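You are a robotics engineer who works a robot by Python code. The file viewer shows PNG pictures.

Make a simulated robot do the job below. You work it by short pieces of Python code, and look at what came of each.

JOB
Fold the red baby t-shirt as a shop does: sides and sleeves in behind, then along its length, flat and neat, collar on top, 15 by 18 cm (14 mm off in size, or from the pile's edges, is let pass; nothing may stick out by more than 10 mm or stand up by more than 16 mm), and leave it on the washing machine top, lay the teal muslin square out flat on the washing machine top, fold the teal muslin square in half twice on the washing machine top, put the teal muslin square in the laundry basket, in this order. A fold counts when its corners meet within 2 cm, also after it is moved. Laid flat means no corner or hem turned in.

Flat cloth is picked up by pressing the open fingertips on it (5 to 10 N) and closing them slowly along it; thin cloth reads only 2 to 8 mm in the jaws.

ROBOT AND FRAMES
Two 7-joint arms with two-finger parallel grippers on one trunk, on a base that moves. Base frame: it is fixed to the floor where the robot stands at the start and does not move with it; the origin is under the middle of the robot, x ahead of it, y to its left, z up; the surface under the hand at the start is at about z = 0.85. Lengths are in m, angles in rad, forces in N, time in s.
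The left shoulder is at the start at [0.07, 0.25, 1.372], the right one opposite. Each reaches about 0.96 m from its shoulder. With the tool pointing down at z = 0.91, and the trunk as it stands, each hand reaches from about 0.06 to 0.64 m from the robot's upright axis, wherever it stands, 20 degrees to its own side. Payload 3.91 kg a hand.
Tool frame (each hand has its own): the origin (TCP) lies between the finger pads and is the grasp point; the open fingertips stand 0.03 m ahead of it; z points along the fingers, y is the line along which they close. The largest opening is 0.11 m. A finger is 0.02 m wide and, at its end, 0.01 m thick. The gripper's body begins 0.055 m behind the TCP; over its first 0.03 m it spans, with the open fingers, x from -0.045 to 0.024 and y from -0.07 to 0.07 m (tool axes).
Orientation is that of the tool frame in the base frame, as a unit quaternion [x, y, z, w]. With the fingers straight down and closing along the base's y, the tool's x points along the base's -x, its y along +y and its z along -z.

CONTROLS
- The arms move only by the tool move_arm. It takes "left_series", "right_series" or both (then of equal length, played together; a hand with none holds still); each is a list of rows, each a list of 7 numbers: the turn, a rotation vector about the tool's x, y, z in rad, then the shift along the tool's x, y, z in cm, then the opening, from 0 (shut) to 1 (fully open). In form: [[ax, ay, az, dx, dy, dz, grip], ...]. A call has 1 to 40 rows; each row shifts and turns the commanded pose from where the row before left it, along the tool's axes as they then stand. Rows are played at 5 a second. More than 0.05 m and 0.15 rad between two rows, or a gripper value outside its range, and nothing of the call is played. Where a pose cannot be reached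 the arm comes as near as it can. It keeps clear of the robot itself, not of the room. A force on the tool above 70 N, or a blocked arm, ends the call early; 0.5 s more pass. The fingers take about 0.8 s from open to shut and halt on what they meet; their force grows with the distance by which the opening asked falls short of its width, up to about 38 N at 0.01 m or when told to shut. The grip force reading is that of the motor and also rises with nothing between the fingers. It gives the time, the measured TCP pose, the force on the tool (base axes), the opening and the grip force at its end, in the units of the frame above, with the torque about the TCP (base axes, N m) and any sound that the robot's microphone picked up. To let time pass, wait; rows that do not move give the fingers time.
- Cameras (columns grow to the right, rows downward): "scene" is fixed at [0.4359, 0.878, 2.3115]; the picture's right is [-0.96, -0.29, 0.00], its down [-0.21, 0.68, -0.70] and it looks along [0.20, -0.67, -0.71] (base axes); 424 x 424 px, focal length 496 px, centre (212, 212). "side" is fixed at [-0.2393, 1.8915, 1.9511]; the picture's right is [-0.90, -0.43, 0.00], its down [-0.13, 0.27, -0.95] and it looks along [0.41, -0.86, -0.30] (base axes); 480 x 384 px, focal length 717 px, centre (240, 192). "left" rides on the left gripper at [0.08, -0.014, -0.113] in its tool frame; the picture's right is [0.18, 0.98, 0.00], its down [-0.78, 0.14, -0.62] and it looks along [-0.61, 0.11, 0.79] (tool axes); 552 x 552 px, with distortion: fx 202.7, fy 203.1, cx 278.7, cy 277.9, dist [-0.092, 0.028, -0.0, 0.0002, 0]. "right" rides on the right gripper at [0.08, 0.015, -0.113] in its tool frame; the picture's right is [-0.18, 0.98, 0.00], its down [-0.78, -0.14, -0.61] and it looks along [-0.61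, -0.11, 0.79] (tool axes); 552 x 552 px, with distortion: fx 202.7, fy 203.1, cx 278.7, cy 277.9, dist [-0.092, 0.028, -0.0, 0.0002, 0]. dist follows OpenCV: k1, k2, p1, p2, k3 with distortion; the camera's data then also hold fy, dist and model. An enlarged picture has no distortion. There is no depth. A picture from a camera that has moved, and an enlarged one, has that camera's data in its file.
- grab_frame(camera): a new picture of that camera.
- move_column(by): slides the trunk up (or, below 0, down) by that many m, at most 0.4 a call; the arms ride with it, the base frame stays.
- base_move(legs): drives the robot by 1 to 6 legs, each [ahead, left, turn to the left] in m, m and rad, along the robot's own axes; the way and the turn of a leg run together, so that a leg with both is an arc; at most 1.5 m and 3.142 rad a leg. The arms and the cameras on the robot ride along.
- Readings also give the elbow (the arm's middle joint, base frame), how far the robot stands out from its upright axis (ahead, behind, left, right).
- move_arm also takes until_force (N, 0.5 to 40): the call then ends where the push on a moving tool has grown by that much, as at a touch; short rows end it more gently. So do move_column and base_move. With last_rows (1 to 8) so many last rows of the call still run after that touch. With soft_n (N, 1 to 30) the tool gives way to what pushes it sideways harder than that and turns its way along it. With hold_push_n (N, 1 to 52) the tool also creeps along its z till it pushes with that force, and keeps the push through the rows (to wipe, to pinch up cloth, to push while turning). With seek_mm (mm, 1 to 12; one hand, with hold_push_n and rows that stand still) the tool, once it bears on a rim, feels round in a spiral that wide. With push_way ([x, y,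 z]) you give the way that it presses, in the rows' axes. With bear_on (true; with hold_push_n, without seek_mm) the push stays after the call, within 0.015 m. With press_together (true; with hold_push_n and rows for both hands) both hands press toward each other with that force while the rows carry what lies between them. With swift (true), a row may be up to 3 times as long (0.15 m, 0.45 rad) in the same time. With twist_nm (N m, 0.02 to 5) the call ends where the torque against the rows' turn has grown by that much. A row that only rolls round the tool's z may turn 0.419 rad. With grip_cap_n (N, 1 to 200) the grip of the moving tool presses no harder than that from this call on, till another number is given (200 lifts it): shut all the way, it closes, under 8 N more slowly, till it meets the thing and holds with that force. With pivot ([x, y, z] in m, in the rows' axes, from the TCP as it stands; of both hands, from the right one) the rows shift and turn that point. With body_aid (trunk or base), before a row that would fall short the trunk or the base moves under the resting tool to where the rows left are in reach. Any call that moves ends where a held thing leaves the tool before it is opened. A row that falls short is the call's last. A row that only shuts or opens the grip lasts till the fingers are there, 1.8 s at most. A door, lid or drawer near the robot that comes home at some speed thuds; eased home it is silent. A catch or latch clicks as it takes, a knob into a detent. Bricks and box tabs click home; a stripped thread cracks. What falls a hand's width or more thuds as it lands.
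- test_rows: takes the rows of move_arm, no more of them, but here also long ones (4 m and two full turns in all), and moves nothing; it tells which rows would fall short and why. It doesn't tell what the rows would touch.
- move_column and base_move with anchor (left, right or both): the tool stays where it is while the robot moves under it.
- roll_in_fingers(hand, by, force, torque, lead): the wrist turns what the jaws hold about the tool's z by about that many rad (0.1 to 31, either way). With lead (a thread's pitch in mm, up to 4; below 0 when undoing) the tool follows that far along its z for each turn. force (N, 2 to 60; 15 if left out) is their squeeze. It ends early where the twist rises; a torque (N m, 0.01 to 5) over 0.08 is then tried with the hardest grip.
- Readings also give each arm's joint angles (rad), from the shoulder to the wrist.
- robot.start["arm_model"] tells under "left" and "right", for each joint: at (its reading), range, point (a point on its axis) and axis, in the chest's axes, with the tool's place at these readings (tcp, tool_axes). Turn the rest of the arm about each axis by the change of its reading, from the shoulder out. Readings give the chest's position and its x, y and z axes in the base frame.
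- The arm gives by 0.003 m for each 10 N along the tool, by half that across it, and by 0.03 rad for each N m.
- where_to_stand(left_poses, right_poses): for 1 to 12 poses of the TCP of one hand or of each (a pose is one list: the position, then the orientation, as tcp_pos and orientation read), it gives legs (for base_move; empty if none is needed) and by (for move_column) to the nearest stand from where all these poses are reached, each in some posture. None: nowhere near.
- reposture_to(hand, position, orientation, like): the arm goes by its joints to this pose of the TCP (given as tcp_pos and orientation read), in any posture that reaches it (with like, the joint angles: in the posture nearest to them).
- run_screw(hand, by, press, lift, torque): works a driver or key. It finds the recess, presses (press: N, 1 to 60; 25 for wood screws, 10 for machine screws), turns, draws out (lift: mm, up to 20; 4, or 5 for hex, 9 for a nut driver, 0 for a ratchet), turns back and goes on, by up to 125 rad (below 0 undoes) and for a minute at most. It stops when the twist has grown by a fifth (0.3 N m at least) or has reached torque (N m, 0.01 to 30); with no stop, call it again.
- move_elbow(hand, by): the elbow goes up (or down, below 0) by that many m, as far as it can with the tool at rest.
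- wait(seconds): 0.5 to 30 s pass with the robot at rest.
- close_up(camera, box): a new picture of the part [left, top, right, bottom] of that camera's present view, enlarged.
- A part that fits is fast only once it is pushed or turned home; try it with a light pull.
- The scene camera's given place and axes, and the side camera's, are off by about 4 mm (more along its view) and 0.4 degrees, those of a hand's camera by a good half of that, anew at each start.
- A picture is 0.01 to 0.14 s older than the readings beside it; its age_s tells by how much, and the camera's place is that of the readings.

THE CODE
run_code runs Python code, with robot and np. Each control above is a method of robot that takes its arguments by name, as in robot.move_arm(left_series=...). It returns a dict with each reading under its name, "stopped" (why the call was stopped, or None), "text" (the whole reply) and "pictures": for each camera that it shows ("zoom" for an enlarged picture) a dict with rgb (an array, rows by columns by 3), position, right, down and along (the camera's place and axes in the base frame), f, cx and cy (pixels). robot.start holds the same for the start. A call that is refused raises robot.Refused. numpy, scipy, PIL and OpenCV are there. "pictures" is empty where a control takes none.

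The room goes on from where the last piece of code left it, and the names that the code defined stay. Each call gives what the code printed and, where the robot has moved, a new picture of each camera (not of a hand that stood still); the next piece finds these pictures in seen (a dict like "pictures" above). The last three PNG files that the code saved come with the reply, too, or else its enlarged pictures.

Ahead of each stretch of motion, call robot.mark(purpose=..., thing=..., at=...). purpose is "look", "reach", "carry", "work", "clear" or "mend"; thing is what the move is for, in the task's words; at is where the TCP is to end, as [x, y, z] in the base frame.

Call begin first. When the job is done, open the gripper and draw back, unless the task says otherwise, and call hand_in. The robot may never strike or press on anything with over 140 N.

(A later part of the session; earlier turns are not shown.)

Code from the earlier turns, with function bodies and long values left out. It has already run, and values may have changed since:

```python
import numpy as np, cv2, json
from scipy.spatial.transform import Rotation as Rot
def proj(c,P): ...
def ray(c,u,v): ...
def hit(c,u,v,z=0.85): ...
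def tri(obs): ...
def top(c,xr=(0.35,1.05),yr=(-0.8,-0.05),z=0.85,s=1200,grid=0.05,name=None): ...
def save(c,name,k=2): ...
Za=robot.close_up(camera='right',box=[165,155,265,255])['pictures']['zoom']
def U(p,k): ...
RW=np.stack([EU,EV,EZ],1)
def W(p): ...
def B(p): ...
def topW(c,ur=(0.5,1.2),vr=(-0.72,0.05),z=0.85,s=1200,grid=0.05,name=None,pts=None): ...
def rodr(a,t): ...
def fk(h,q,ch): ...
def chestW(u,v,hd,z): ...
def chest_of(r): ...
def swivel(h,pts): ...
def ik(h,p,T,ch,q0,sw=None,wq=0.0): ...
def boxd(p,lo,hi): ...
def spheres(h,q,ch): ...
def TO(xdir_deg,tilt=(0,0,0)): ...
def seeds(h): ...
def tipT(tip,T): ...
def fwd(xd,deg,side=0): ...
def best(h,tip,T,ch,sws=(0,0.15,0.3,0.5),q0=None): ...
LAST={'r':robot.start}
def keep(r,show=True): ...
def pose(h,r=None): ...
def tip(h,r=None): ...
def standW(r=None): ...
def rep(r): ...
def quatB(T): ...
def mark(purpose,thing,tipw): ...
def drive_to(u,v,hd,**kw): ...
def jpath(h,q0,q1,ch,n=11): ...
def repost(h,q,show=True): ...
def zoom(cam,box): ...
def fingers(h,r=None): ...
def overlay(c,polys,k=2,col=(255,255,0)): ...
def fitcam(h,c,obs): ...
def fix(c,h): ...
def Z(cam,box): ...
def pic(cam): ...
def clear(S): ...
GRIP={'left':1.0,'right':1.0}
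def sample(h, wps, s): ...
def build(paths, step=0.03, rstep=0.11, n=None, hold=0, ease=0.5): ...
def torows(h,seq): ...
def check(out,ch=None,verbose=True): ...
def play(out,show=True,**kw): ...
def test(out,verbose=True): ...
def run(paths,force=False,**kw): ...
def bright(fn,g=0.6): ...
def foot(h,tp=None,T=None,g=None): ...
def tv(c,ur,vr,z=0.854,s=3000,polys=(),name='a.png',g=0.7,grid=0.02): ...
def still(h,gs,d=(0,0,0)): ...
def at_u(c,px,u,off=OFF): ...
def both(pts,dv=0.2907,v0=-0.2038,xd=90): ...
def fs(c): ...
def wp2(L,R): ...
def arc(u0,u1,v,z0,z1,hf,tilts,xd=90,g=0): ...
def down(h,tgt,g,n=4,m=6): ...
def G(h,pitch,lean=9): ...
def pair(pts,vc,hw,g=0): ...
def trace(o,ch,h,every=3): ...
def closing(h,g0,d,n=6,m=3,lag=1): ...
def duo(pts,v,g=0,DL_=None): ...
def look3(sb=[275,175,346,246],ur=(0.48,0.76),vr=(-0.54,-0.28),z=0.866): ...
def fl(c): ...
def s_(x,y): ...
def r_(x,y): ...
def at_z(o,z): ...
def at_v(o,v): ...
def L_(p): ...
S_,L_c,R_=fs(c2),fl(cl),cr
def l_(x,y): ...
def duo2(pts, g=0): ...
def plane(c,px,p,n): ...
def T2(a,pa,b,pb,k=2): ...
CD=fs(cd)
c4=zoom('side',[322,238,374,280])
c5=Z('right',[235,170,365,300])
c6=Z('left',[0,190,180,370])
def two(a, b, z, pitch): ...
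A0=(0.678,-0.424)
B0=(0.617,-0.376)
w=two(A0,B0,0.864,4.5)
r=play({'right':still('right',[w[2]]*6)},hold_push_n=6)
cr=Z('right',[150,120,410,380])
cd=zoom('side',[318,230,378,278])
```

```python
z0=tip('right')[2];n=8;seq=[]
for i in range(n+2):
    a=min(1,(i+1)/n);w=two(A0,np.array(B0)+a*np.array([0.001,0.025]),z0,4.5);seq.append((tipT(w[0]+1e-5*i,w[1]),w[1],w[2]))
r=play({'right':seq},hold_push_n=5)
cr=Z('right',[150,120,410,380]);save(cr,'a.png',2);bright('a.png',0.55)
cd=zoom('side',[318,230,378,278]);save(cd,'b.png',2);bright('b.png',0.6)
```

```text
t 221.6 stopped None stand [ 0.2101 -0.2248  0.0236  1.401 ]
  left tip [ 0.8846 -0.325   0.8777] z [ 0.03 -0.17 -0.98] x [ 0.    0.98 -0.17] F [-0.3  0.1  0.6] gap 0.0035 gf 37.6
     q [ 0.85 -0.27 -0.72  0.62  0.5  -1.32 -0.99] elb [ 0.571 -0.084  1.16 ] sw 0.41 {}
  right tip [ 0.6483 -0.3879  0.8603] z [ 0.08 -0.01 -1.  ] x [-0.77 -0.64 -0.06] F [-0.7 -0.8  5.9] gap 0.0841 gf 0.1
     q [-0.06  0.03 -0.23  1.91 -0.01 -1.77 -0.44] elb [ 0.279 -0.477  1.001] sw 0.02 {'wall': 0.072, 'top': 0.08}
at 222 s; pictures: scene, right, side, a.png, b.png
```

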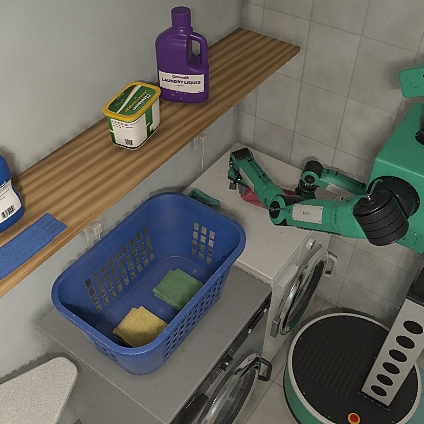

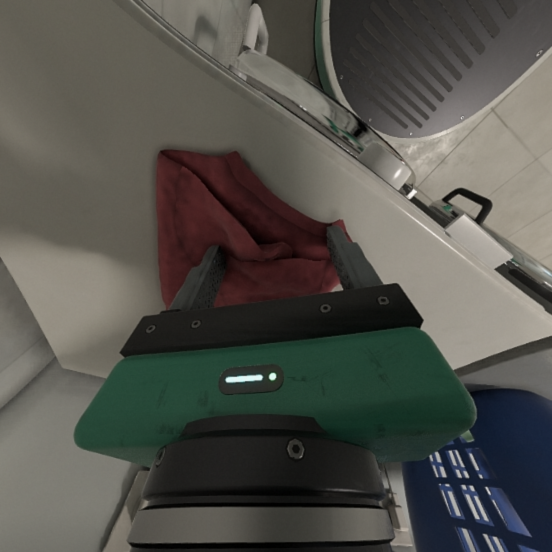

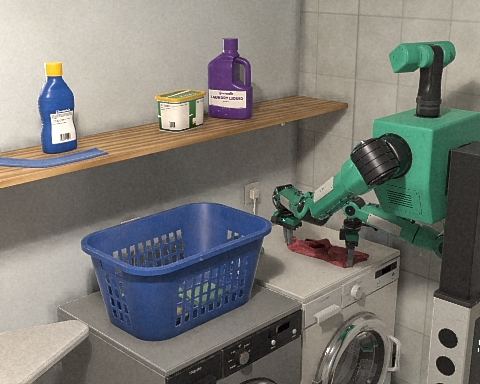

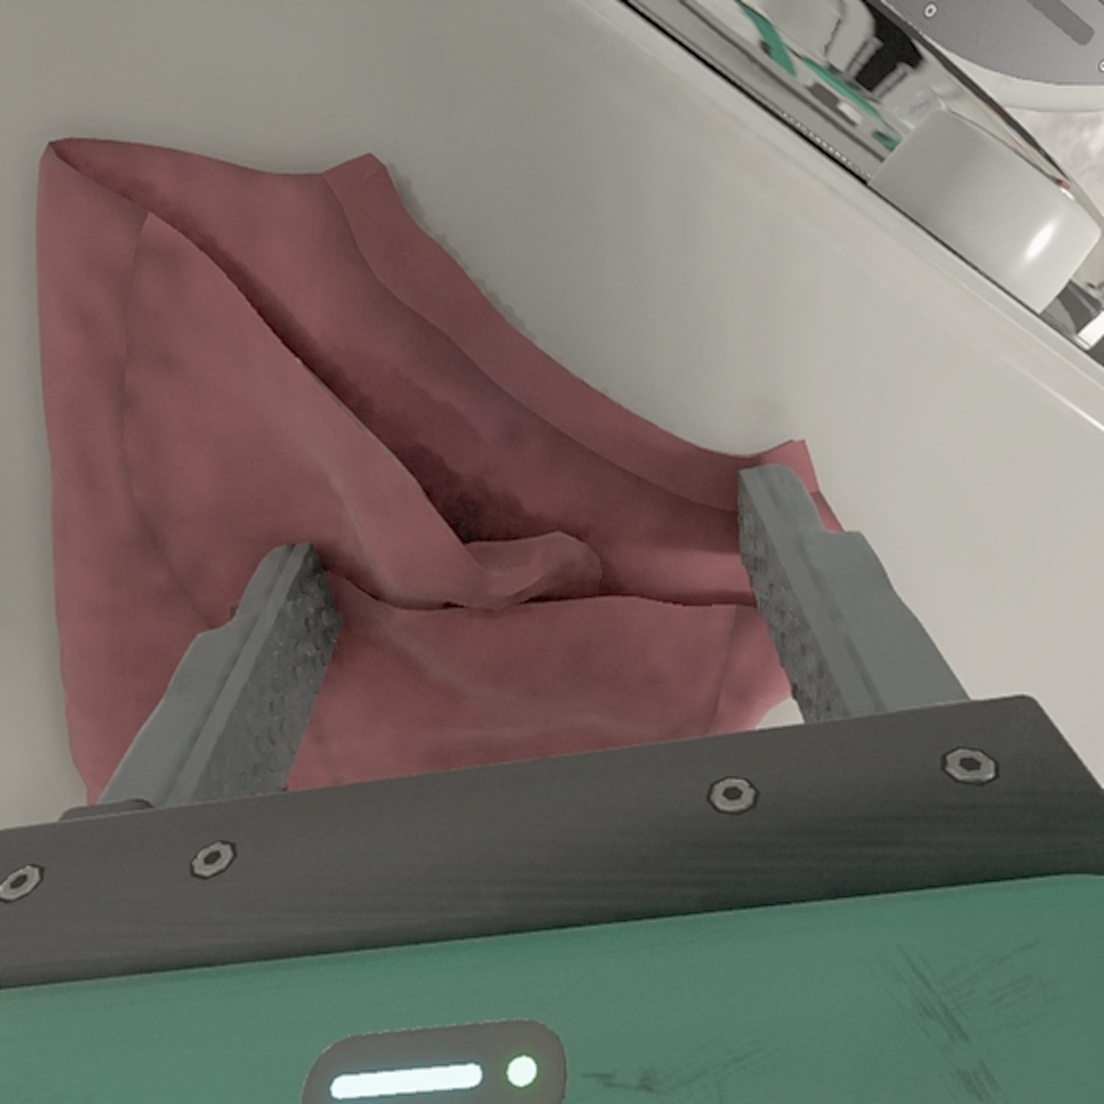

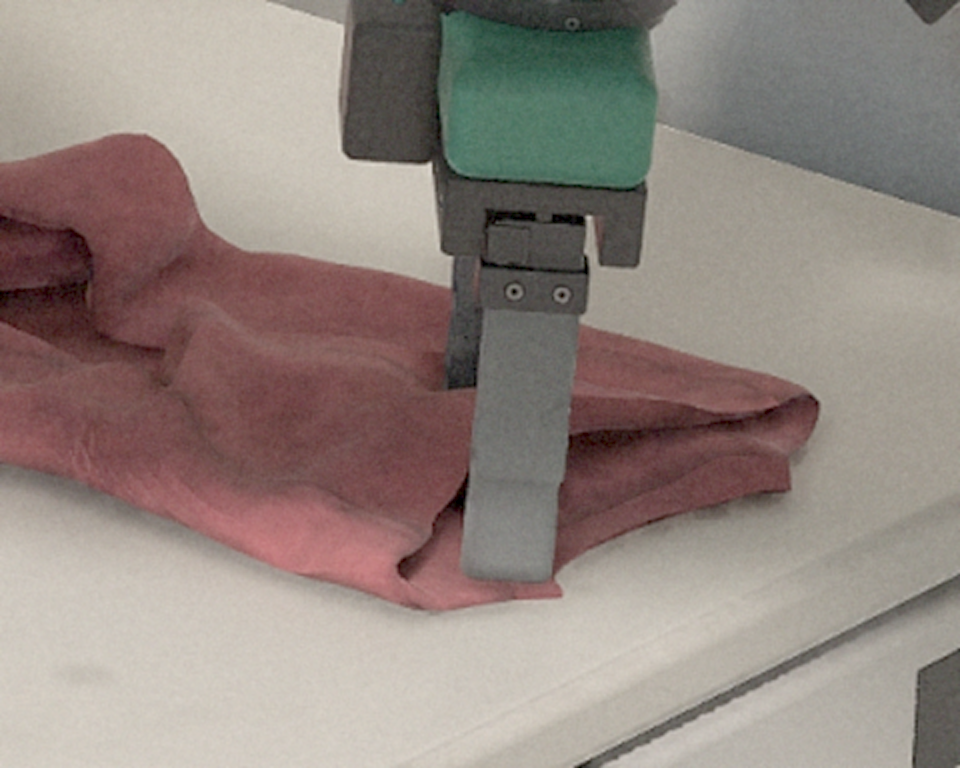

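```python
print(tip('right'),tip('left'),GRIP)
t0=tip('right');p,T=pose('right')
r=run({'right':[(t0+[0,0,0.025],T,0.084),((0.675,-0.395,0.945),fwd(222,11),0.084)]},step=0.025)
cr=Z('right',[120,80,420,380]);save(cr,'a.png',2);bright('a.png',0.55)
cd=zoom('side',[295,220,380,288]);save(cd,'b.png',2);bright('b.png',0.6)
tv(cr,(0.58,0.84),(-0.52,-0.28),z=0.862,s=3800,name='c.png',g=0.5)
```

```text
[ 0.6483 -0.3879  0.8603] [ 0.8846 -0.325   0.8777] {'left': 0.0, 'right': 0.7681216910175648}
 chk right 5 err 0.0000 marg [1.1  0.43 2.33 0.45 2.85 0.12 2.52] end sw 0.06 {'wall': 0.065}
t 223.1 stopped None stand [ 0.2101 -0.2248  0.0236  1.401 ]
  left tip [ 0.8846 -0.3251  0.8776] z [ 0.03 -0.17 -0.98] x [ 0.    0.98 -0.17] F [-0.   0.4  0.1] gap 0.0035 gf 37.8
     q [ 0.85 -0.27 -0.72  0.62  0.5  -1.32 -0.99] elb [ 0.571 -0.084  1.16 ] sw 0.40 {}
  right tip [ 0.6747 -0.3947  0.9431] z [ 0.19  0.   -0.98] x [-0.73 -0.67 -0.15] F [-0.2  0.   0.3] gap 0.0841 gf 0.1
     q [ 0.    0.05 -0.23  2.08  0.   -1.88 -0.47] elb [ 0.306 -0.487  1.002] sw 0.06 {'wall': 0.063}
at 223 s; pictures: scene, right, side, a.png, b.png, c.png
```

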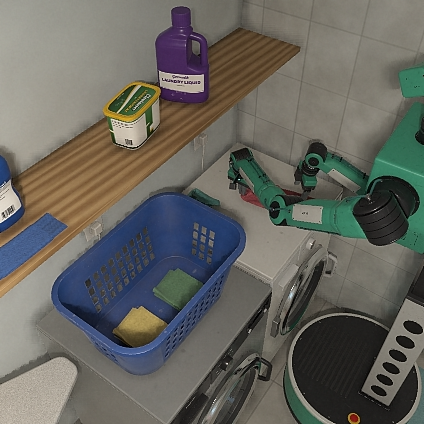

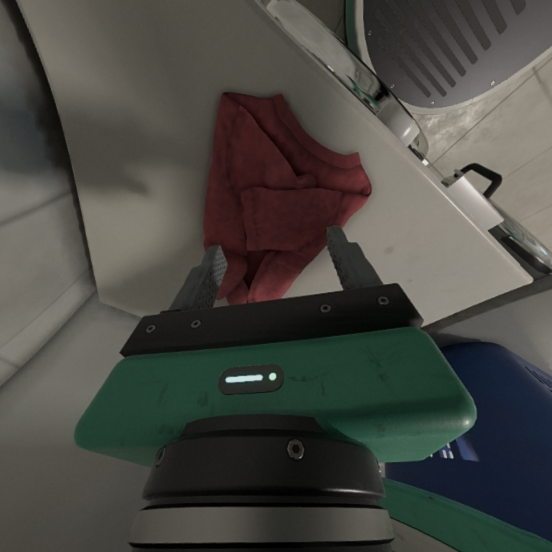

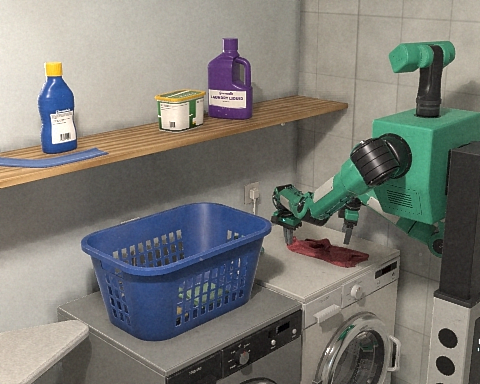

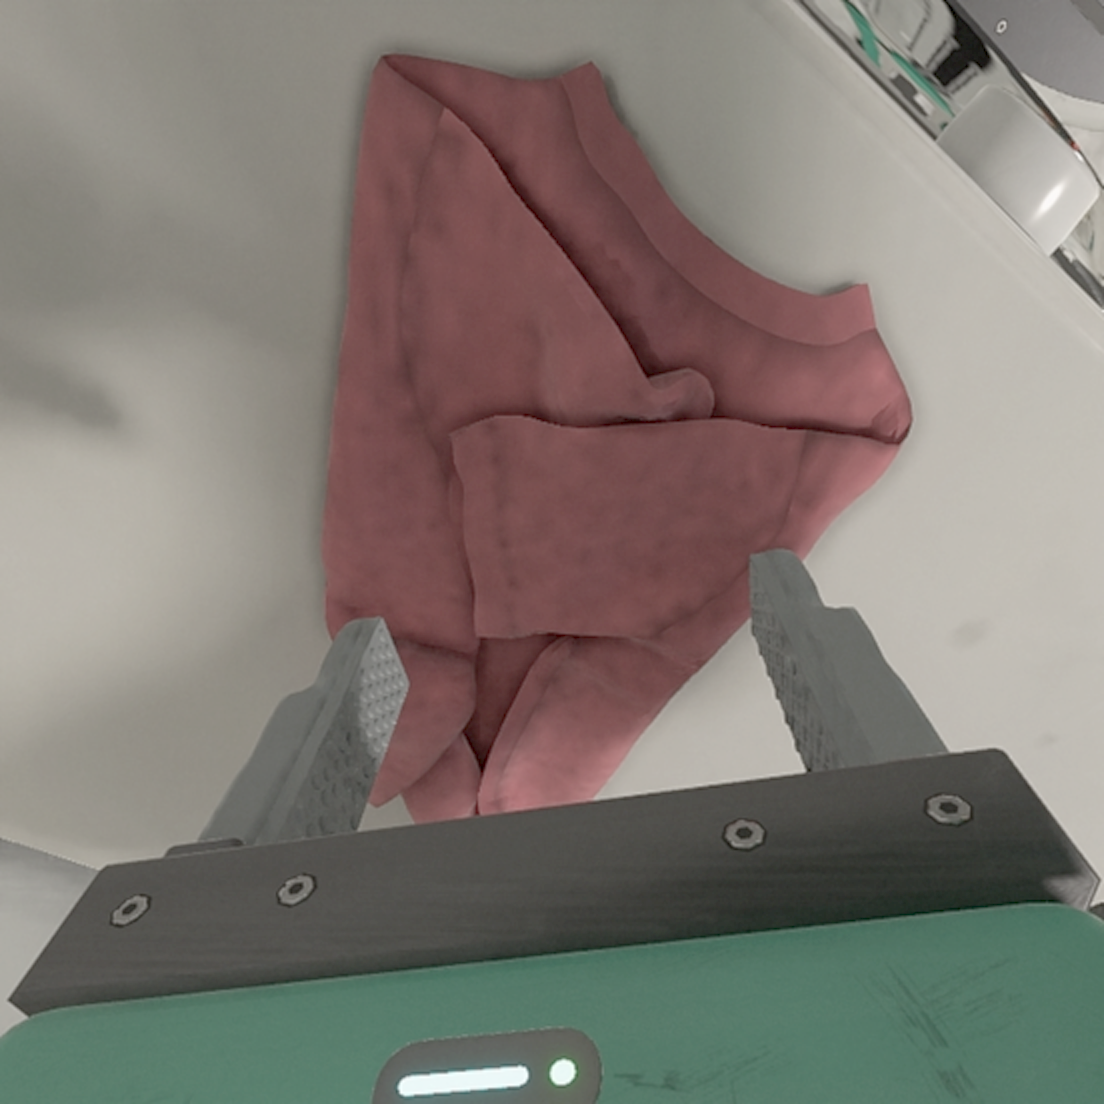

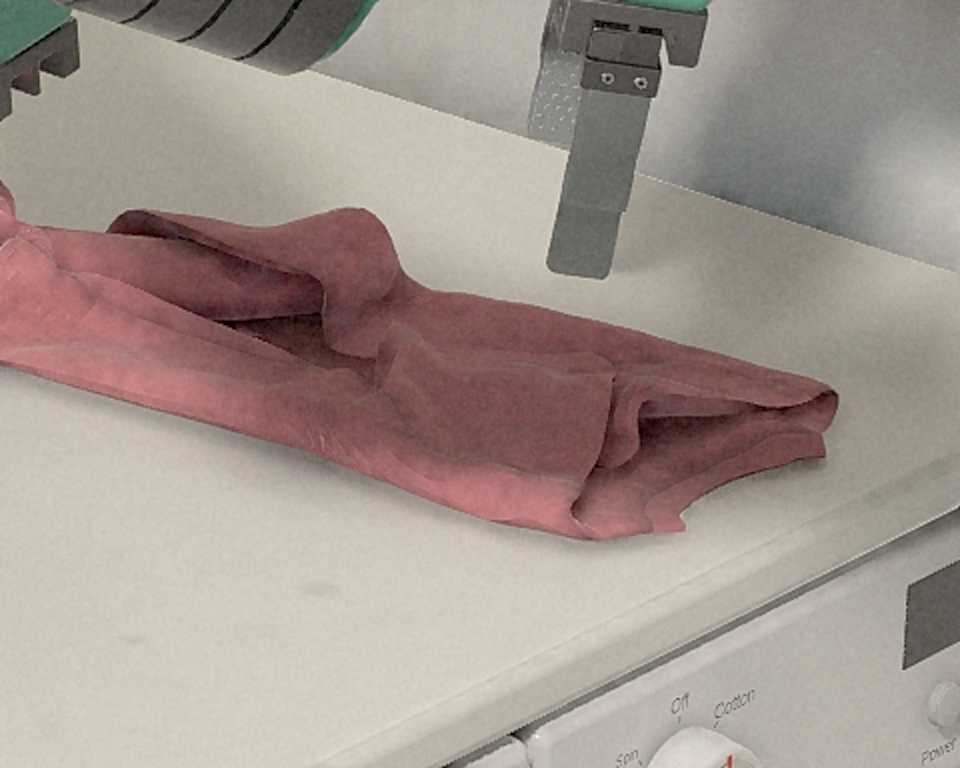

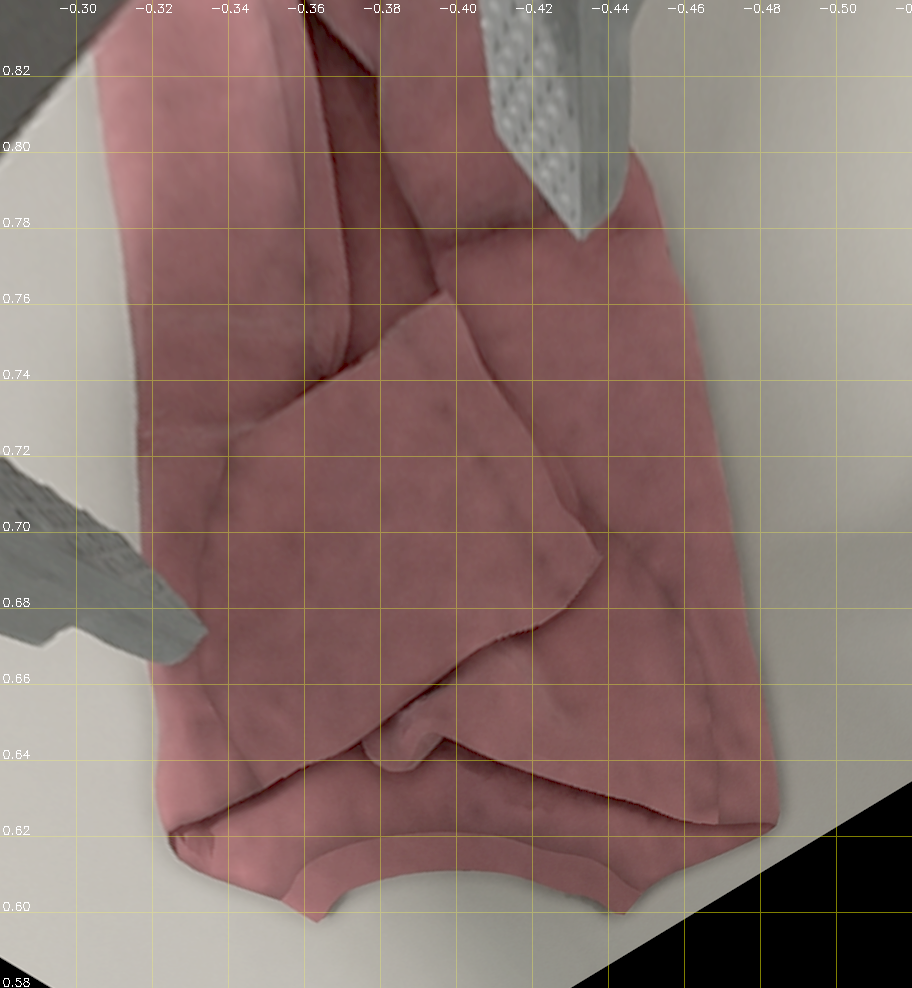

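```python
c5=Z('right',[225,165,335,275]);save(c5,'a.png',2);bright('a.png',0.45)
c4=zoom('side',[318,240,366,278]);save(c4,'b.png',2);bright('b.png',0.55)
c6=Z('left',[10,215,150,355]);save(c6,'c.png',2);bright('c.png',0.45)
print(W(c5['position']),W(c6['position']))
```

```text
[ 0.5782 -0.4346  1.0689] [ 0.8639 -0.2196  1.0042]
at 223 s; pictures: a.png, b.png, c.png
```

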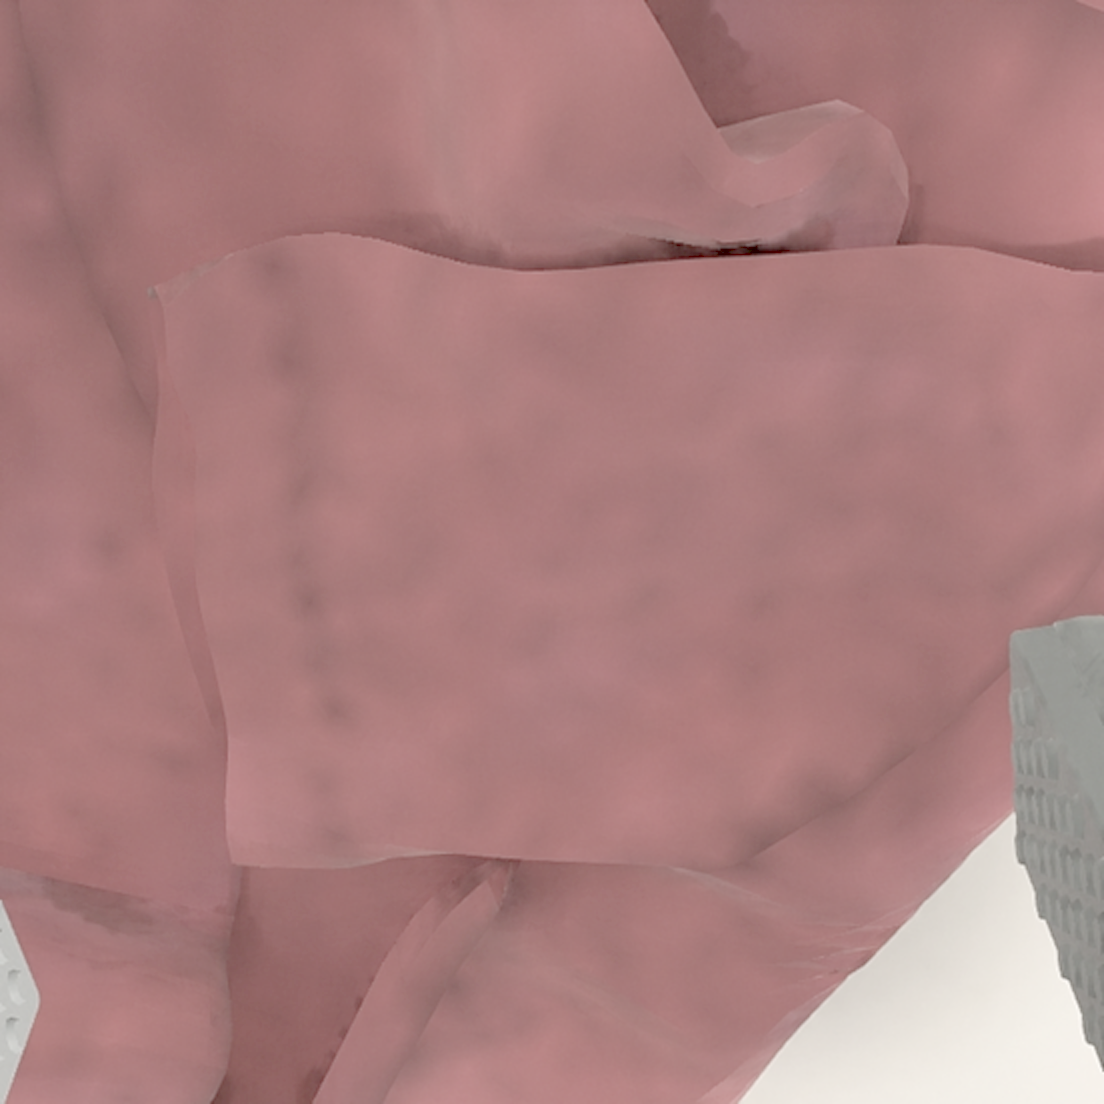

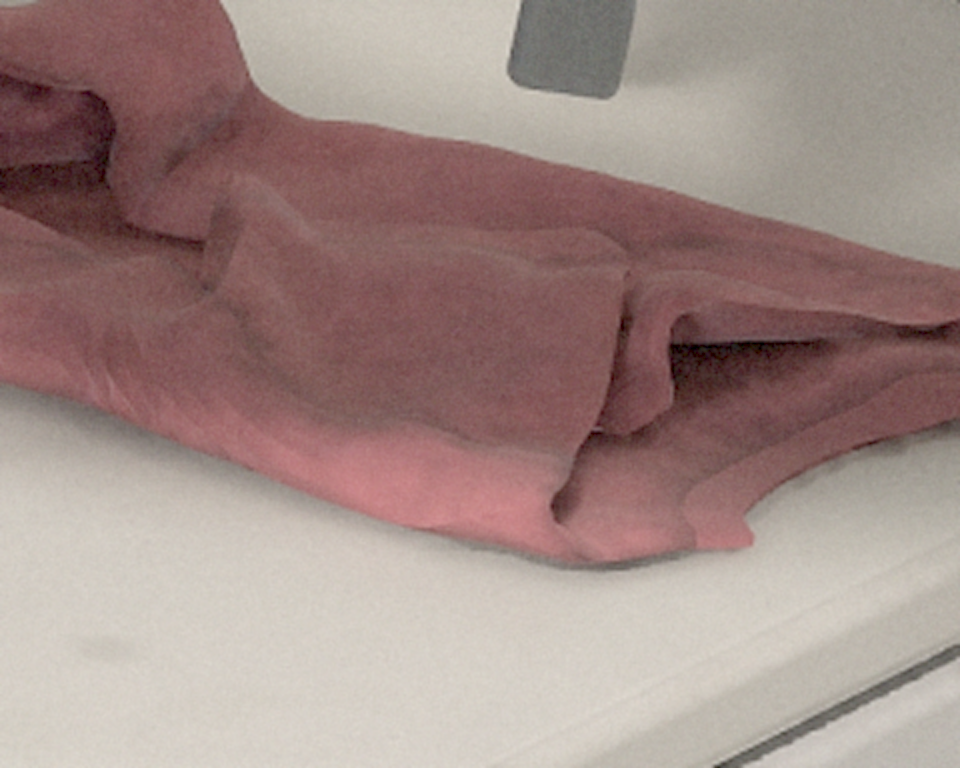

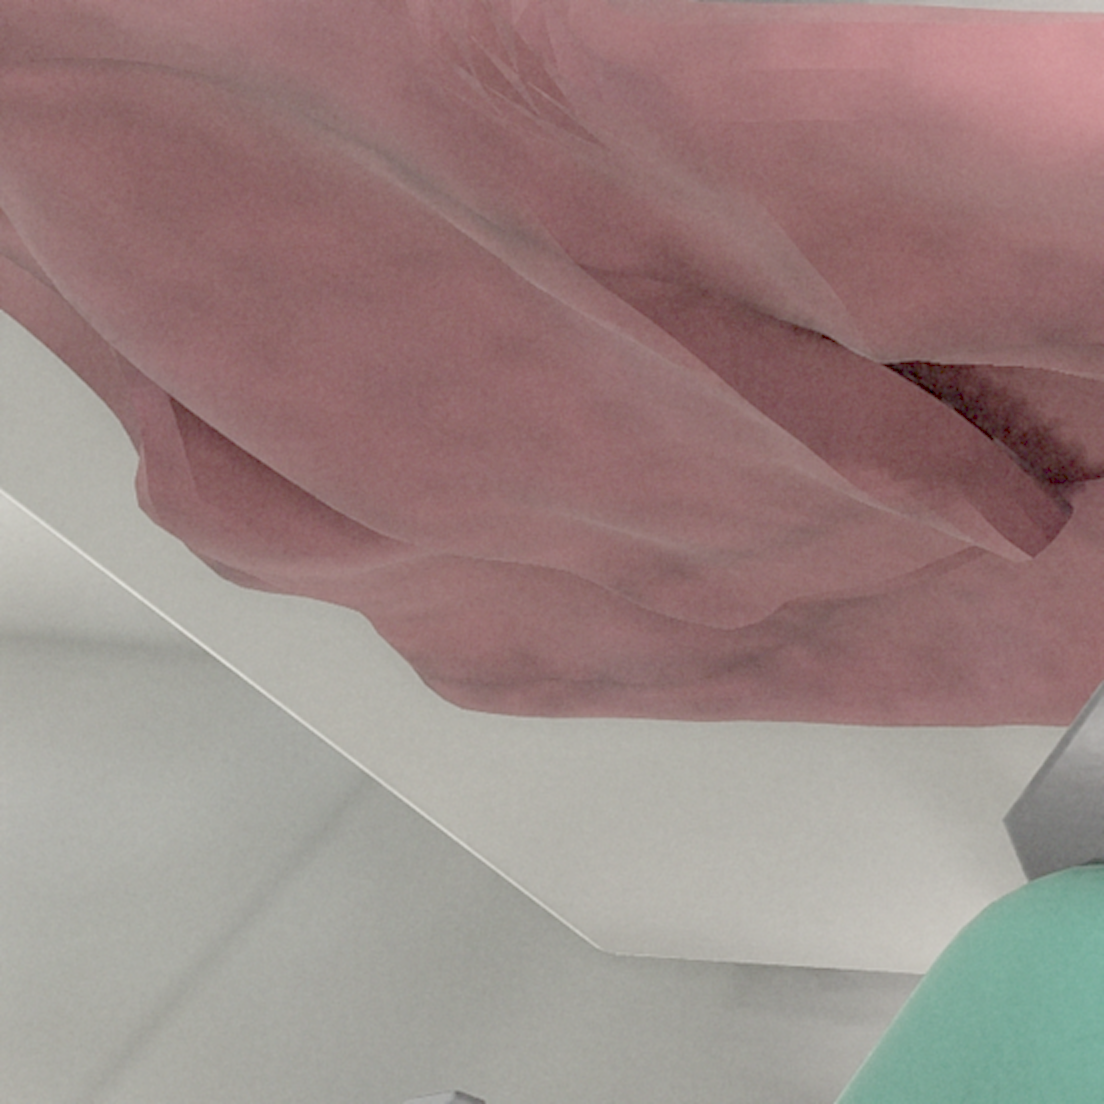

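```python
C4=fs(c4);C6=fl(c6)
for n,a,pa,b,pb in [('bump',c5,(330,235),C4,(590,230)),('corner',c5,(152,292),C4,(590,230)),('bump',c5,(330,235),C4,(628,252)),('corner',c5,(152,292),C6,(730,628)),('bump',c5,(330,235),C6,(730,628)),('bump',c5,(330,235),C6,(590,575)),('crest',c5,(740,258),C4,(626,272)),('arch',c5,(715,130),C4,(680,315)),('fin',c5,(232,862),C4,(240,178)),('fin',c5,(232,862),C6,(1030,560)),('curl',c5,(840,102),C4,(670,405))]:
    print(n,T2(a,pa,b,pb))
def armgap(qR=None,qL=None,ch=None):
    ch=ch or chest_of(LAST['r'])
    a=spheres('right',np.array(LAST['r']['right_joint angles']) if qR is None else qR,ch);b=spheres('left',np.array(LAST['r']['left_joint angles']) if qL is None else qL,ch)
    return (np.linalg.norm(a[:,None,:3]-b[None,:,:3],axis=2)-a[:,None,3]-b[None,:,3]).min()
def gapalong(o,ch=None):
    ch=ch or chest_of(LAST['r']);q={h:np.array(LAST['r'][h+'_joint angles']) for h in ('left','right')};out=[]
    for i in range(len(next(iter(o.values())))):
        for h in o: q[h],e=ik(h,o[h][i][0],o[h][i][1],ch,q[h],wq=0.002)
        out.append(armgap(q['right'],q['left'],ch))
    return np.round(out,3)
P={'right':[((0.65,-0.42,0.92),G('right',48,0),0.03),((0.685,-0.425,0.875),G('right',48,0),0.03),((0.675,-0.38,0.95),G('right',46,0),0),((0.67,-0.31,0.97),G('right',42,5),0),((0.665,-0.24,0.92),G('right',40,12),0),((0.665,-0.2,0.875),G('right',40,15),0)]}
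o=build(P);check(o);print(gapalong(o))
```

```text
bump (array([ 0.676 , -0.4236,  0.8738]), 7.8)
corner (array([ 0.6909, -0.4382,  0.8674]), 0.4)
bump (array([ 0.6725, -0.4252,  0.872 ]), 0.7)
corner (array([ 0.6907, -0.4372,  0.8662]), 2.7)
bump (array([ 0.684 , -0.4306,  0.863 ]), 17.3)
bump (array([ 0.6755, -0.4245,  0.866 ]), 0.7)
crest (array([ 0.648 , -0.392 ,  0.8842]), 1.3)
arch (array([ 0.6416, -0.3994,  0.8755]), 1.3)
fin (array([ 0.7499, -0.4   ,  0.8741]), 3.9)
fin (array([ 0.7522, -0.3987,  0.8734]), 1.8)
curl (array([ 0.6364, -0.3887,  0.8619]), 3.2)
 chk right 27 err 0.0000 marg [0.86 0.47 1.8  0.3  2.53 0.16 2.15] end sw 0.11 {'wall': -0.106, 'top': 0.027}
[0.107 0.113 0.12  0.125 0.128 0.133 0.138 0.143 0.148 0.155 0.162 0.171 0.163 0.144 0.142 0.14  0.117 0.097 0.076 0.058 0.048 0.045 0.046 0.048 0.053 0.06
 0.067]
at 223 s; pictures: none, as the robot has not moved
```

```python
ch=chest_of(LAST['r'])
for P in [{'right':[((0.63,-0.405,0.93),fwd(235,40),0.05),((0.605,-0.412,0.90),G('right',62,0),0.034),((0.63,-0.412,0.882),G('right',62,0),0.034)]},
          {'right':[((0.63,-0.405,0.94),fwd(222,45),0.05),((0.61,-0.41,0.92),fwd(240,62),0.04),((0.605,-0.412,0.895),G('right',62,0),0.034),((0.63,-0.412,0.882),G('right',62,0),0.034)]}]:
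    o=build(P);check(o);trace(o,ch,'right',2)
```

```text
chk right 16 err 0.0000 marg [0.6  0.47 2.11 0.27 1.99 0.18 2.5 ] end sw 0.23 {'wall': -0.064, 'top': 0.031}
right [ 0.67  -0.396  0.942] [-0.02  0.07 -0.24  2.1  -0.01 -1.82 -0.48] e0.000 elb [ 0.29 -0.49  1.  ]
right [ 0.656 -0.399  0.939] [-0.13  0.12 -0.28  2.17 -0.05 -1.67 -0.49] e0.000 elb [ 0.25 -0.51  1.  ]
right [ 0.641 -0.402  0.935] [-0.26  0.19 -0.32  2.23 -0.13 -1.43 -0.49] e0.000 elb [ 0.2  -0.54  1.02]
right [ 0.628 -0.405  0.929] [-0.38  0.26 -0.36  2.24 -0.25 -1.16 -0.47] e0.000 elb [ 0.16 -0.57  1.03]
right [ 0.618 -0.408  0.923] [-0.45  0.32 -0.41  2.22 -0.41 -1.01 -0.5 ] e0.000 elb [ 0.14 -0.59  1.05]
right [ 0.61  -0.411  0.915] [-0.5   0.36 -0.44  2.18 -0.6  -0.86 -0.5 ] e0.000 elb [ 0.12 -0.61  1.06]
right [ 0.605 -0.412  0.906] [-0.54  0.37 -0.45  2.13 -0.78 -0.72 -0.48] e0.000 elb [ 0.11 -0.61  1.07]
right [ 0.615 -0.412  0.891] [-0.52  0.37 -0.45  2.06 -0.86 -0.65 -0.45] e0.000 elb [ 0.12 -0.61  1.07]
 chk right 18 err 0.0000 marg [0.53 0.46 2.17 0.25 2.02 0.19 2.46] end sw 0.14 {'wall': -0.037, 'top': 0.031}
right [ 0.67  -0.396  0.943] [-0.03  0.06 -0.23  2.1  -0.01 -1.82 -0.47] e0.000 elb [ 0.29 -0.49  1.  ]
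right [ 0.657 -0.399  0.943] [-0.14  0.09 -0.26  2.18 -0.06 -1.64 -0.44] e0.000 elb [ 0.25 -0.5   1.  ]
right [ 0.643 -0.402  0.942] [-0.29  0.13 -0.28  2.25 -0.14 -1.38 -0.4 ] e0.000 elb [ 0.19 -0.52  1.02]
right [ 0.63  -0.405  0.94 ] [-0.45  0.16 -0.29  2.26 -0.28 -1.04 -0.33] e0.000 elb [ 0.13 -0.53  1.04]
right [ 0.617 -0.408  0.931] [-0.55  0.2  -0.32  2.22 -0.48 -0.79 -0.32] e0.000 elb [ 0.1  -0.55  1.06]
right [ 0.61  -0.41   0.919] [-0.62  0.19 -0.3   2.14 -0.7  -0.55 -0.3 ] e0.000 elb [ 0.07 -0.55  1.07]
right [ 0.607 -0.411  0.91 ] [-0.61  0.24 -0.33  2.12 -0.77 -0.57 -0.4 ] e0.000 elb [ 0.08 -0.57  1.07]
right [ 0.605 -0.412  0.901] [-0.59  0.28 -0.37  2.09 -0.82 -0.59 -0.49] e0.000 elb [ 0.09 -0.58  1.07]
right [ 0.613 -0.412  0.889] [-0.56  0.3  -0.39  2.05 -0.84 -0.59 -0.53] e0.000 elb [ 0.1  -0.59  1.06]
at 223 s; pictures: none, as the robot has not moved
```

```python
def repost_plan(h,tp,T,seed,ch=None):
    ch=ch or chest_of(LAST['r']);p=tipT(np.array(tp),T);q=np.array(seed,float)
    for _ in range(5): q,e=ik(h,p,T,ch,q,wq=0.002)
    q0=np.array(LAST['r'][h+'_joint angles']);worst={};zs=[]
    for a in np.linspace(0,1,15):
        qq=q0*(1-a)+q*a
        for k,v in clear(spheres(h,qq,ch)).items(): worst[k]=min(worst.get(k,9),v)
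        pp,TT,_,_=fk(h,qq,ch);zs.append((pp+0.03*TT[:,2]).round(3))
    print(q.round(2),'e',round(e,4),'sw',round(swivel(h,fk(h,q,ch)[2]),2),{k:round(v,3) for k,v in worst.items()});print(np.array(zs)[::2])
    return p,T,q
pl=repost_plan('right',(0.60,-0.412,0.905),G('right',58,0),[-0.6,-0.05,-0.1,2.1,-0.2,-0.5,-1.35])
```

```text
[-0.68 -0.08 -0.12  2.14 -0.29 -0.46 -1.39] e 0.0 sw -0.39 {'wall': 0.063, 'shelf': 0.26, 'basket': 0.361, 'top': 0.058, 'back': 0.398}
[[ 0.672 -0.394  0.944]
 [ 0.672 -0.391  0.923]
 [ 0.669 -0.391  0.907]
 [ 0.662 -0.394  0.896]
 [ 0.652 -0.398  0.891]
 [ 0.638 -0.403  0.891]
 [ 0.621 -0.408  0.896]
 [ 0.6   -0.412  0.905]]
at 223 s; pictures: none, as the robot has not moved
```

```python
pl=repost_plan('right',(0.60,-0.412,0.955),G('right',56,0),[-0.6,-0.0,-0.1,2.1,-0.2,-0.5,-1.35])
def repost(h,pl):
    p,T,q=pl
    return keep(robot.reposture_to(hand=h,position=[float(x) for x in B(p)],orientation=[float(x) for x in Rot.from_matrix(RW@T).as_quat()],like=[float(x) for x in q]))
T=G('right',60,0);gap=0.034
lowpad=np.array([0.628,-0.412,0.869])      # front edge of the lower pad
ctr=lambda lp,T,gap: np.array(lp)-T[:,1]*gap/2
print(T[:,1],ctr(lowpad,T,gap))
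mark('mend','red baby t-shirt',ctr(lowpad,T,gap))
r=repost('right',pl)
```

```text
[-0.68 -0.05 -0.15  2.29 -0.28 -0.66 -1.4 ] e 0.0 sw -0.34 {'wall': 0.063, 'shelf': 0.26, 'basket': 0.361, 'top': 0.097, 'back': 0.398}
[[ 0.672 -0.394  0.944]
 [ 0.667 -0.391  0.93 ]
 [ 0.661 -0.391  0.921]
 [ 0.653 -0.392  0.918]
 [ 0.643 -0.396  0.92 ]
 [ 0.63  -0.401  0.927]
 [ 0.616 -0.406  0.939]
 [ 0.6   -0.412  0.955]]
[-0.5   -0.    -0.866] [ 0.6365 -0.412   0.8837]
t 225.3 stopped None stand [ 0.2101 -0.2248  0.0236  1.4007]
  left tip [ 0.8847 -0.3248  0.8774] z [ 0.03 -0.17 -0.98] x [ 0.    0.98 -0.17] F [-0.4  0.2  0.4] gap 0.0035 gf 38.0
     q [ 0.85 -0.27 -0.72  0.61  0.5  -1.32 -0.99] elb [ 0.572 -0.084  1.161] sw 0.41 {}
  right tip [ 0.6003 -0.4122  0.9546] z [ 0.83 -0.   -0.56] x [-0. -1.  0.] F [ 0.  -2.2 -0.4] gap 0.0841 gf 0.0
     q [-0.68 -0.06 -0.15  2.3  -0.28 -0.65 -1.41] elb [ 0.047 -0.449  1.079] sw -0.35 {'wall': 0.079}
at 225 s; pictures: scene, right, side
```

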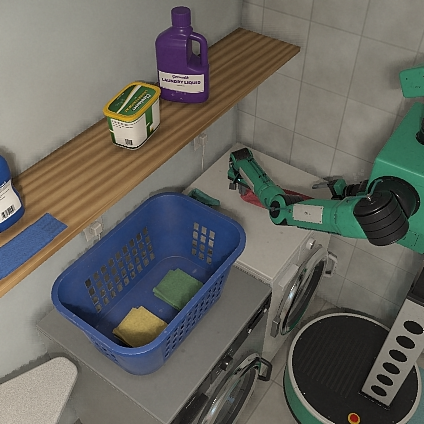

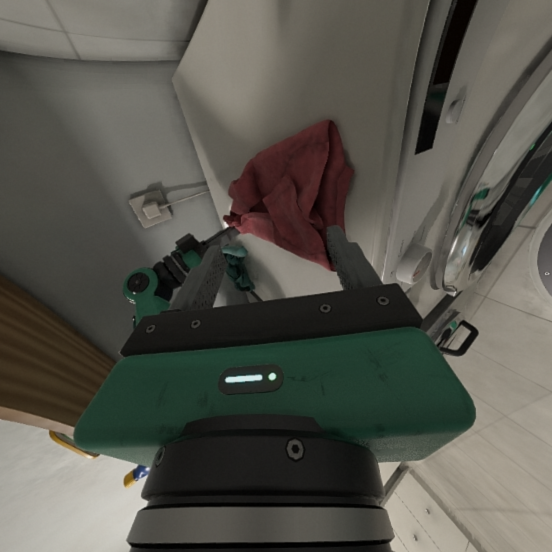

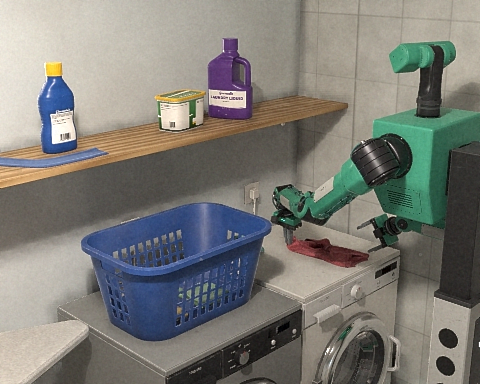

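```python
T=G('right',60,0);gap=0.03
c0=ctr((0.624,-0.412,0.869),T,gap)
r=run({'right':[(c0+[-0.015,0,0.022],T,gap+0.005),(c0,T,gap)]},step=0.02)
cr=Z('right',[235,170,365,300]);save(cr,'a.png',2);bright('a.png',0.5)
cd=zoom('side',[330,232,380,272]);save(cd,'b.png',2);bright('b.png',0.55)
cs=zoom('scene',[290,175,335,220]);save(cs,'c.png',2)
```

```text
chk right 5 err 0.0000 marg [0.48 0.32 2.43 0.26 2.57 1.4  1.6 ] end sw -0.32 {'top': 0.032}
t 226.7 stopped None stand [ 0.2101 -0.2248  0.0236  1.4007]
  left tip [ 0.8845 -0.3249  0.8776] z [ 0.03 -0.17 -0.98] x [ 0.    0.98 -0.17] F [-0.   0.4  0.5] gap 0.0035 gf 38.2
     q [ 0.85 -0.27 -0.72  0.62  0.5  -1.32 -0.99] elb [ 0.571 -0.083  1.16 ] sw 0.41 {}
  right tip [ 0.6318 -0.4112  0.8823] z [ 0.87 -0.   -0.5 ] x [-0. -1. -0.] F [-0.3 -2.  -0.2] gap 0.0296 gf 0.1
     q [-0.6  -0.08 -0.1   2.03 -0.32 -0.4  -1.35] elb [ 0.076 -0.444  1.06 ] sw -0.33 {'wall': 0.079, 'top': 0.034}
at 227 s; pictures: scene, right, side, a.png, b.png, c.png
```

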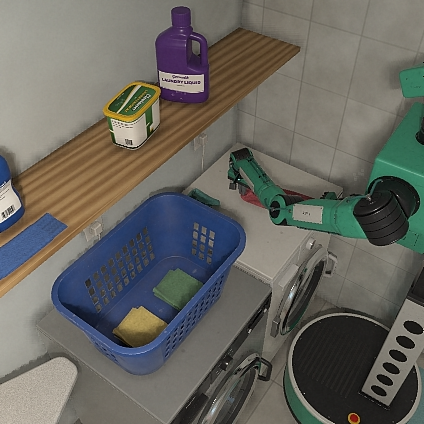

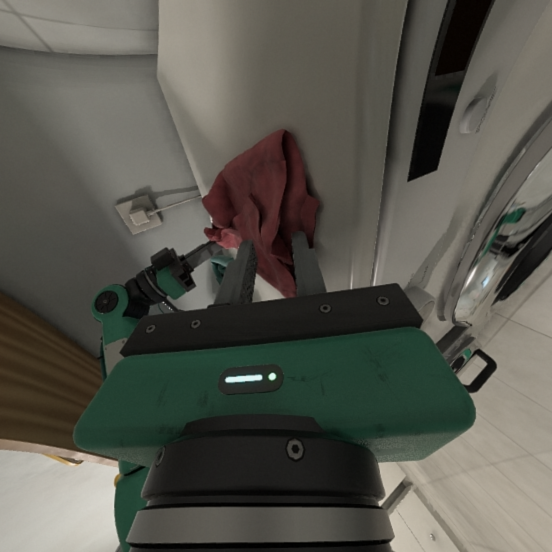

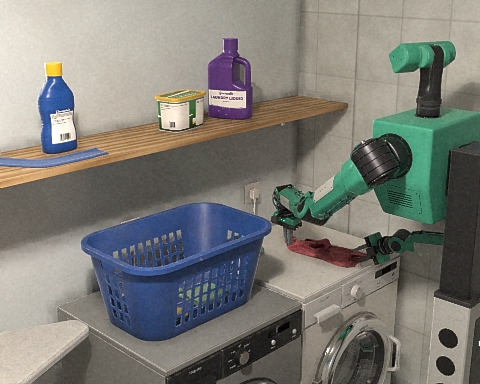

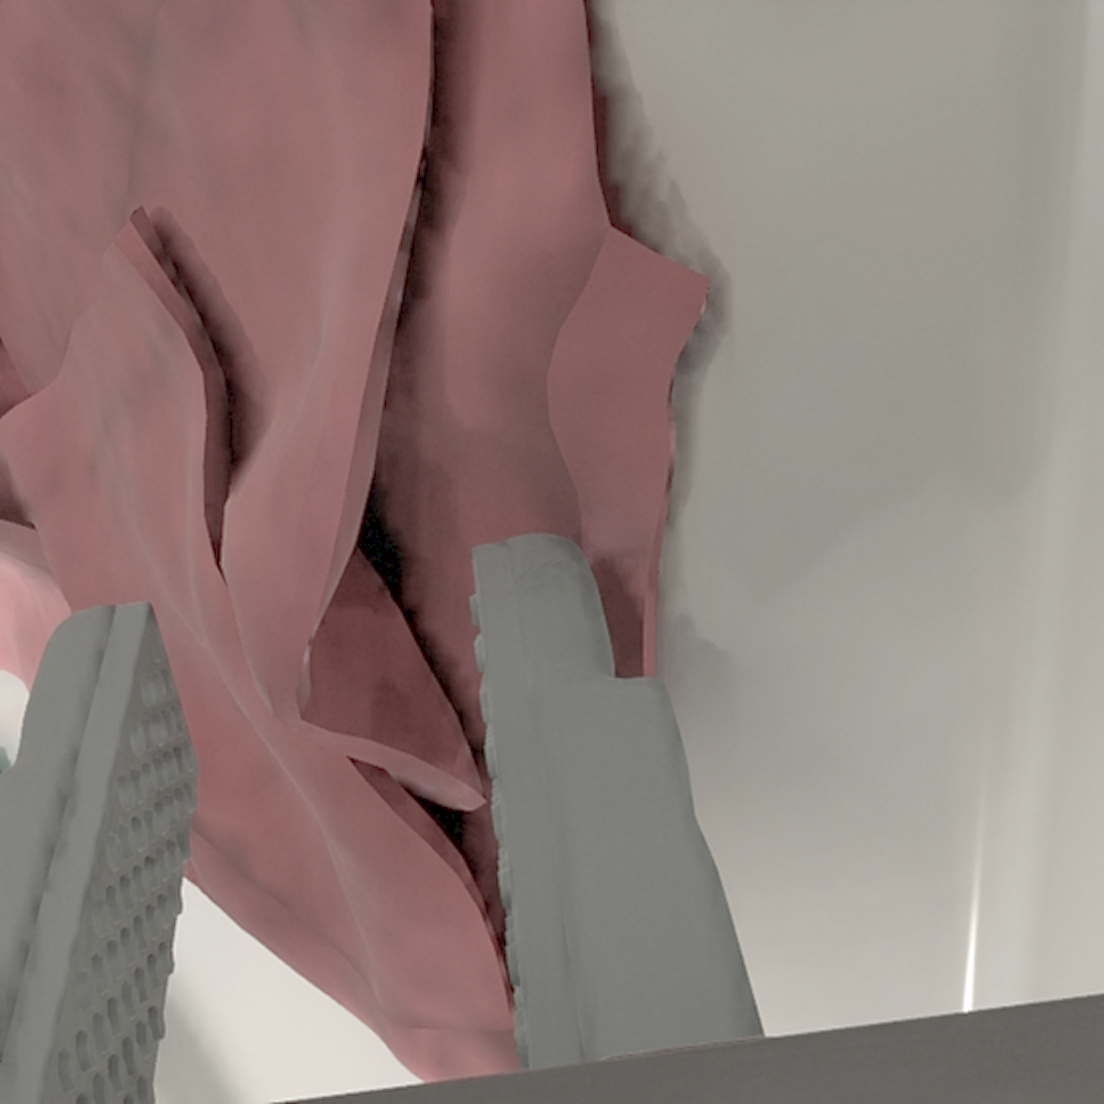

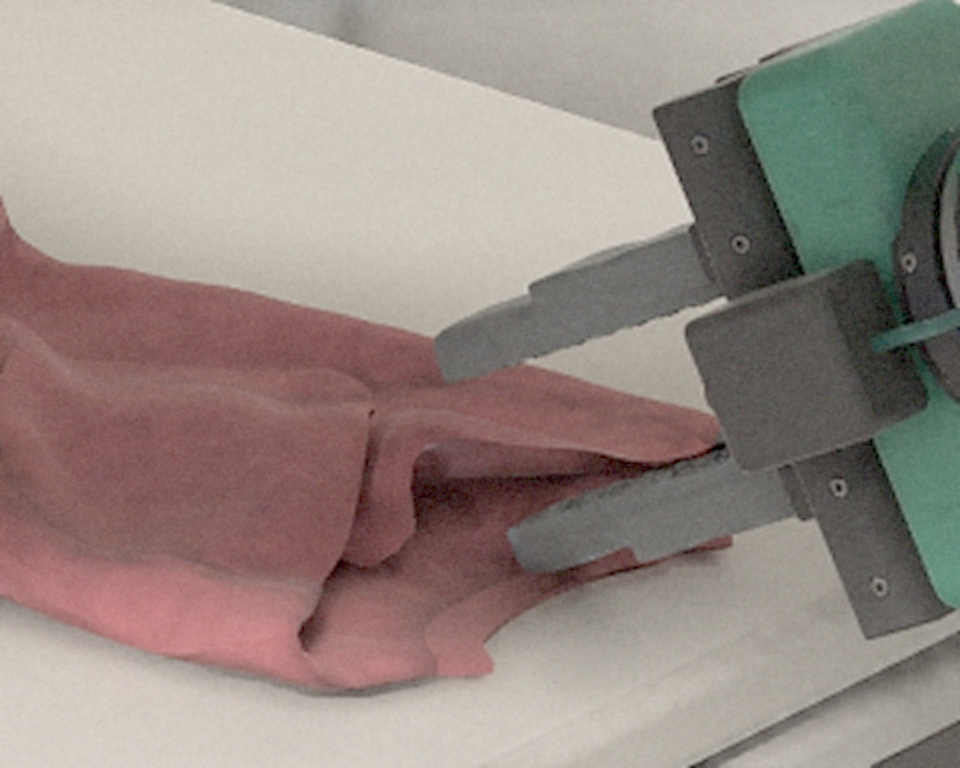

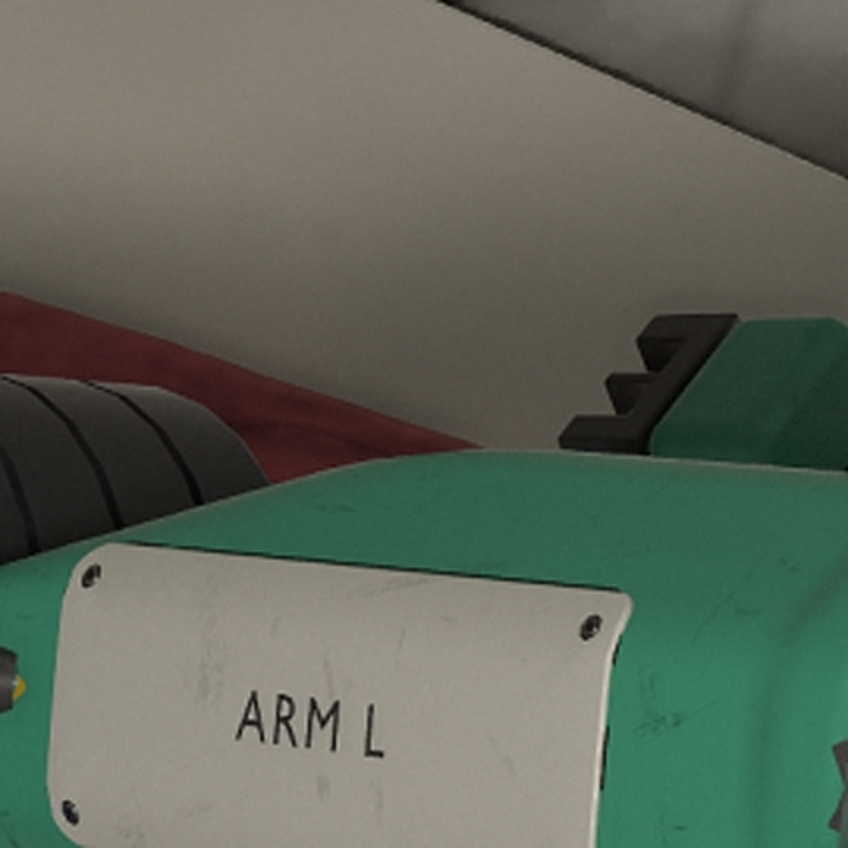

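```python
T=G('right',60,0)
r=run({'right':[(ctr((0.640,-0.414,0.8685),T,0.03),T,0.03),(ctr((0.651,-0.415,0.8685),T,0.028),T,0.028)]},step=0.008,show=False)
seq=[]
for i,g in enumerate([0.022,0.016,0.010,0.005,0,0,0]):
    a=min(1,i/4);gg=max(g,0.002)
    seq.append((tipT(ctr((0.651,-0.415,0.8685+0.007*min(1,(i+1)/4)),T,gg),T)+1e-5*i,T,g))
r=play({'right':seq})
cr=Z('right',[235,170,365,300]);save(cr,'a.png',2);bright('a.png',0.5)
cd=zoom('side',[330,232,380,272]);save(cd,'b.png',2);bright('b.png',0.55)
```

```text
chk right 4 err 0.0000 marg [0.58 0.33 2.46 0.49 2.56 1.57 1.65] end sw -0.23 {'top': 0.015}
t 229.3 stopped None stand [ 0.2101 -0.2248  0.0236  1.4007]
  left tip [ 0.8845 -0.3248  0.8776] z [ 0.03 -0.17 -0.98] x [ 0.    0.98 -0.17] F [-0.3  0.3  0.8] gap 0.0035 gf 37.2
     q [ 0.85 -0.27 -0.72  0.62  0.5  -1.32 -0.99] elb [ 0.571 -0.083  1.16 ] sw 0.41 {}
  right tip [ 0.6508 -0.4152  0.8766] z [ 0.86  0.   -0.5 ] x [ 0. -1.  0.] F [-0.5 -2.1  0.2] gap 0.0023 gf 38.2
     q [-0.54 -0.06 -0.1   2.   -0.3  -0.43 -1.34] elb [ 0.095 -0.451  1.049] sw -0.25 {'wall': 0.079, 'top': 0.018}
at 229 s; pictures: scene, right, side, a.png, b.png
```

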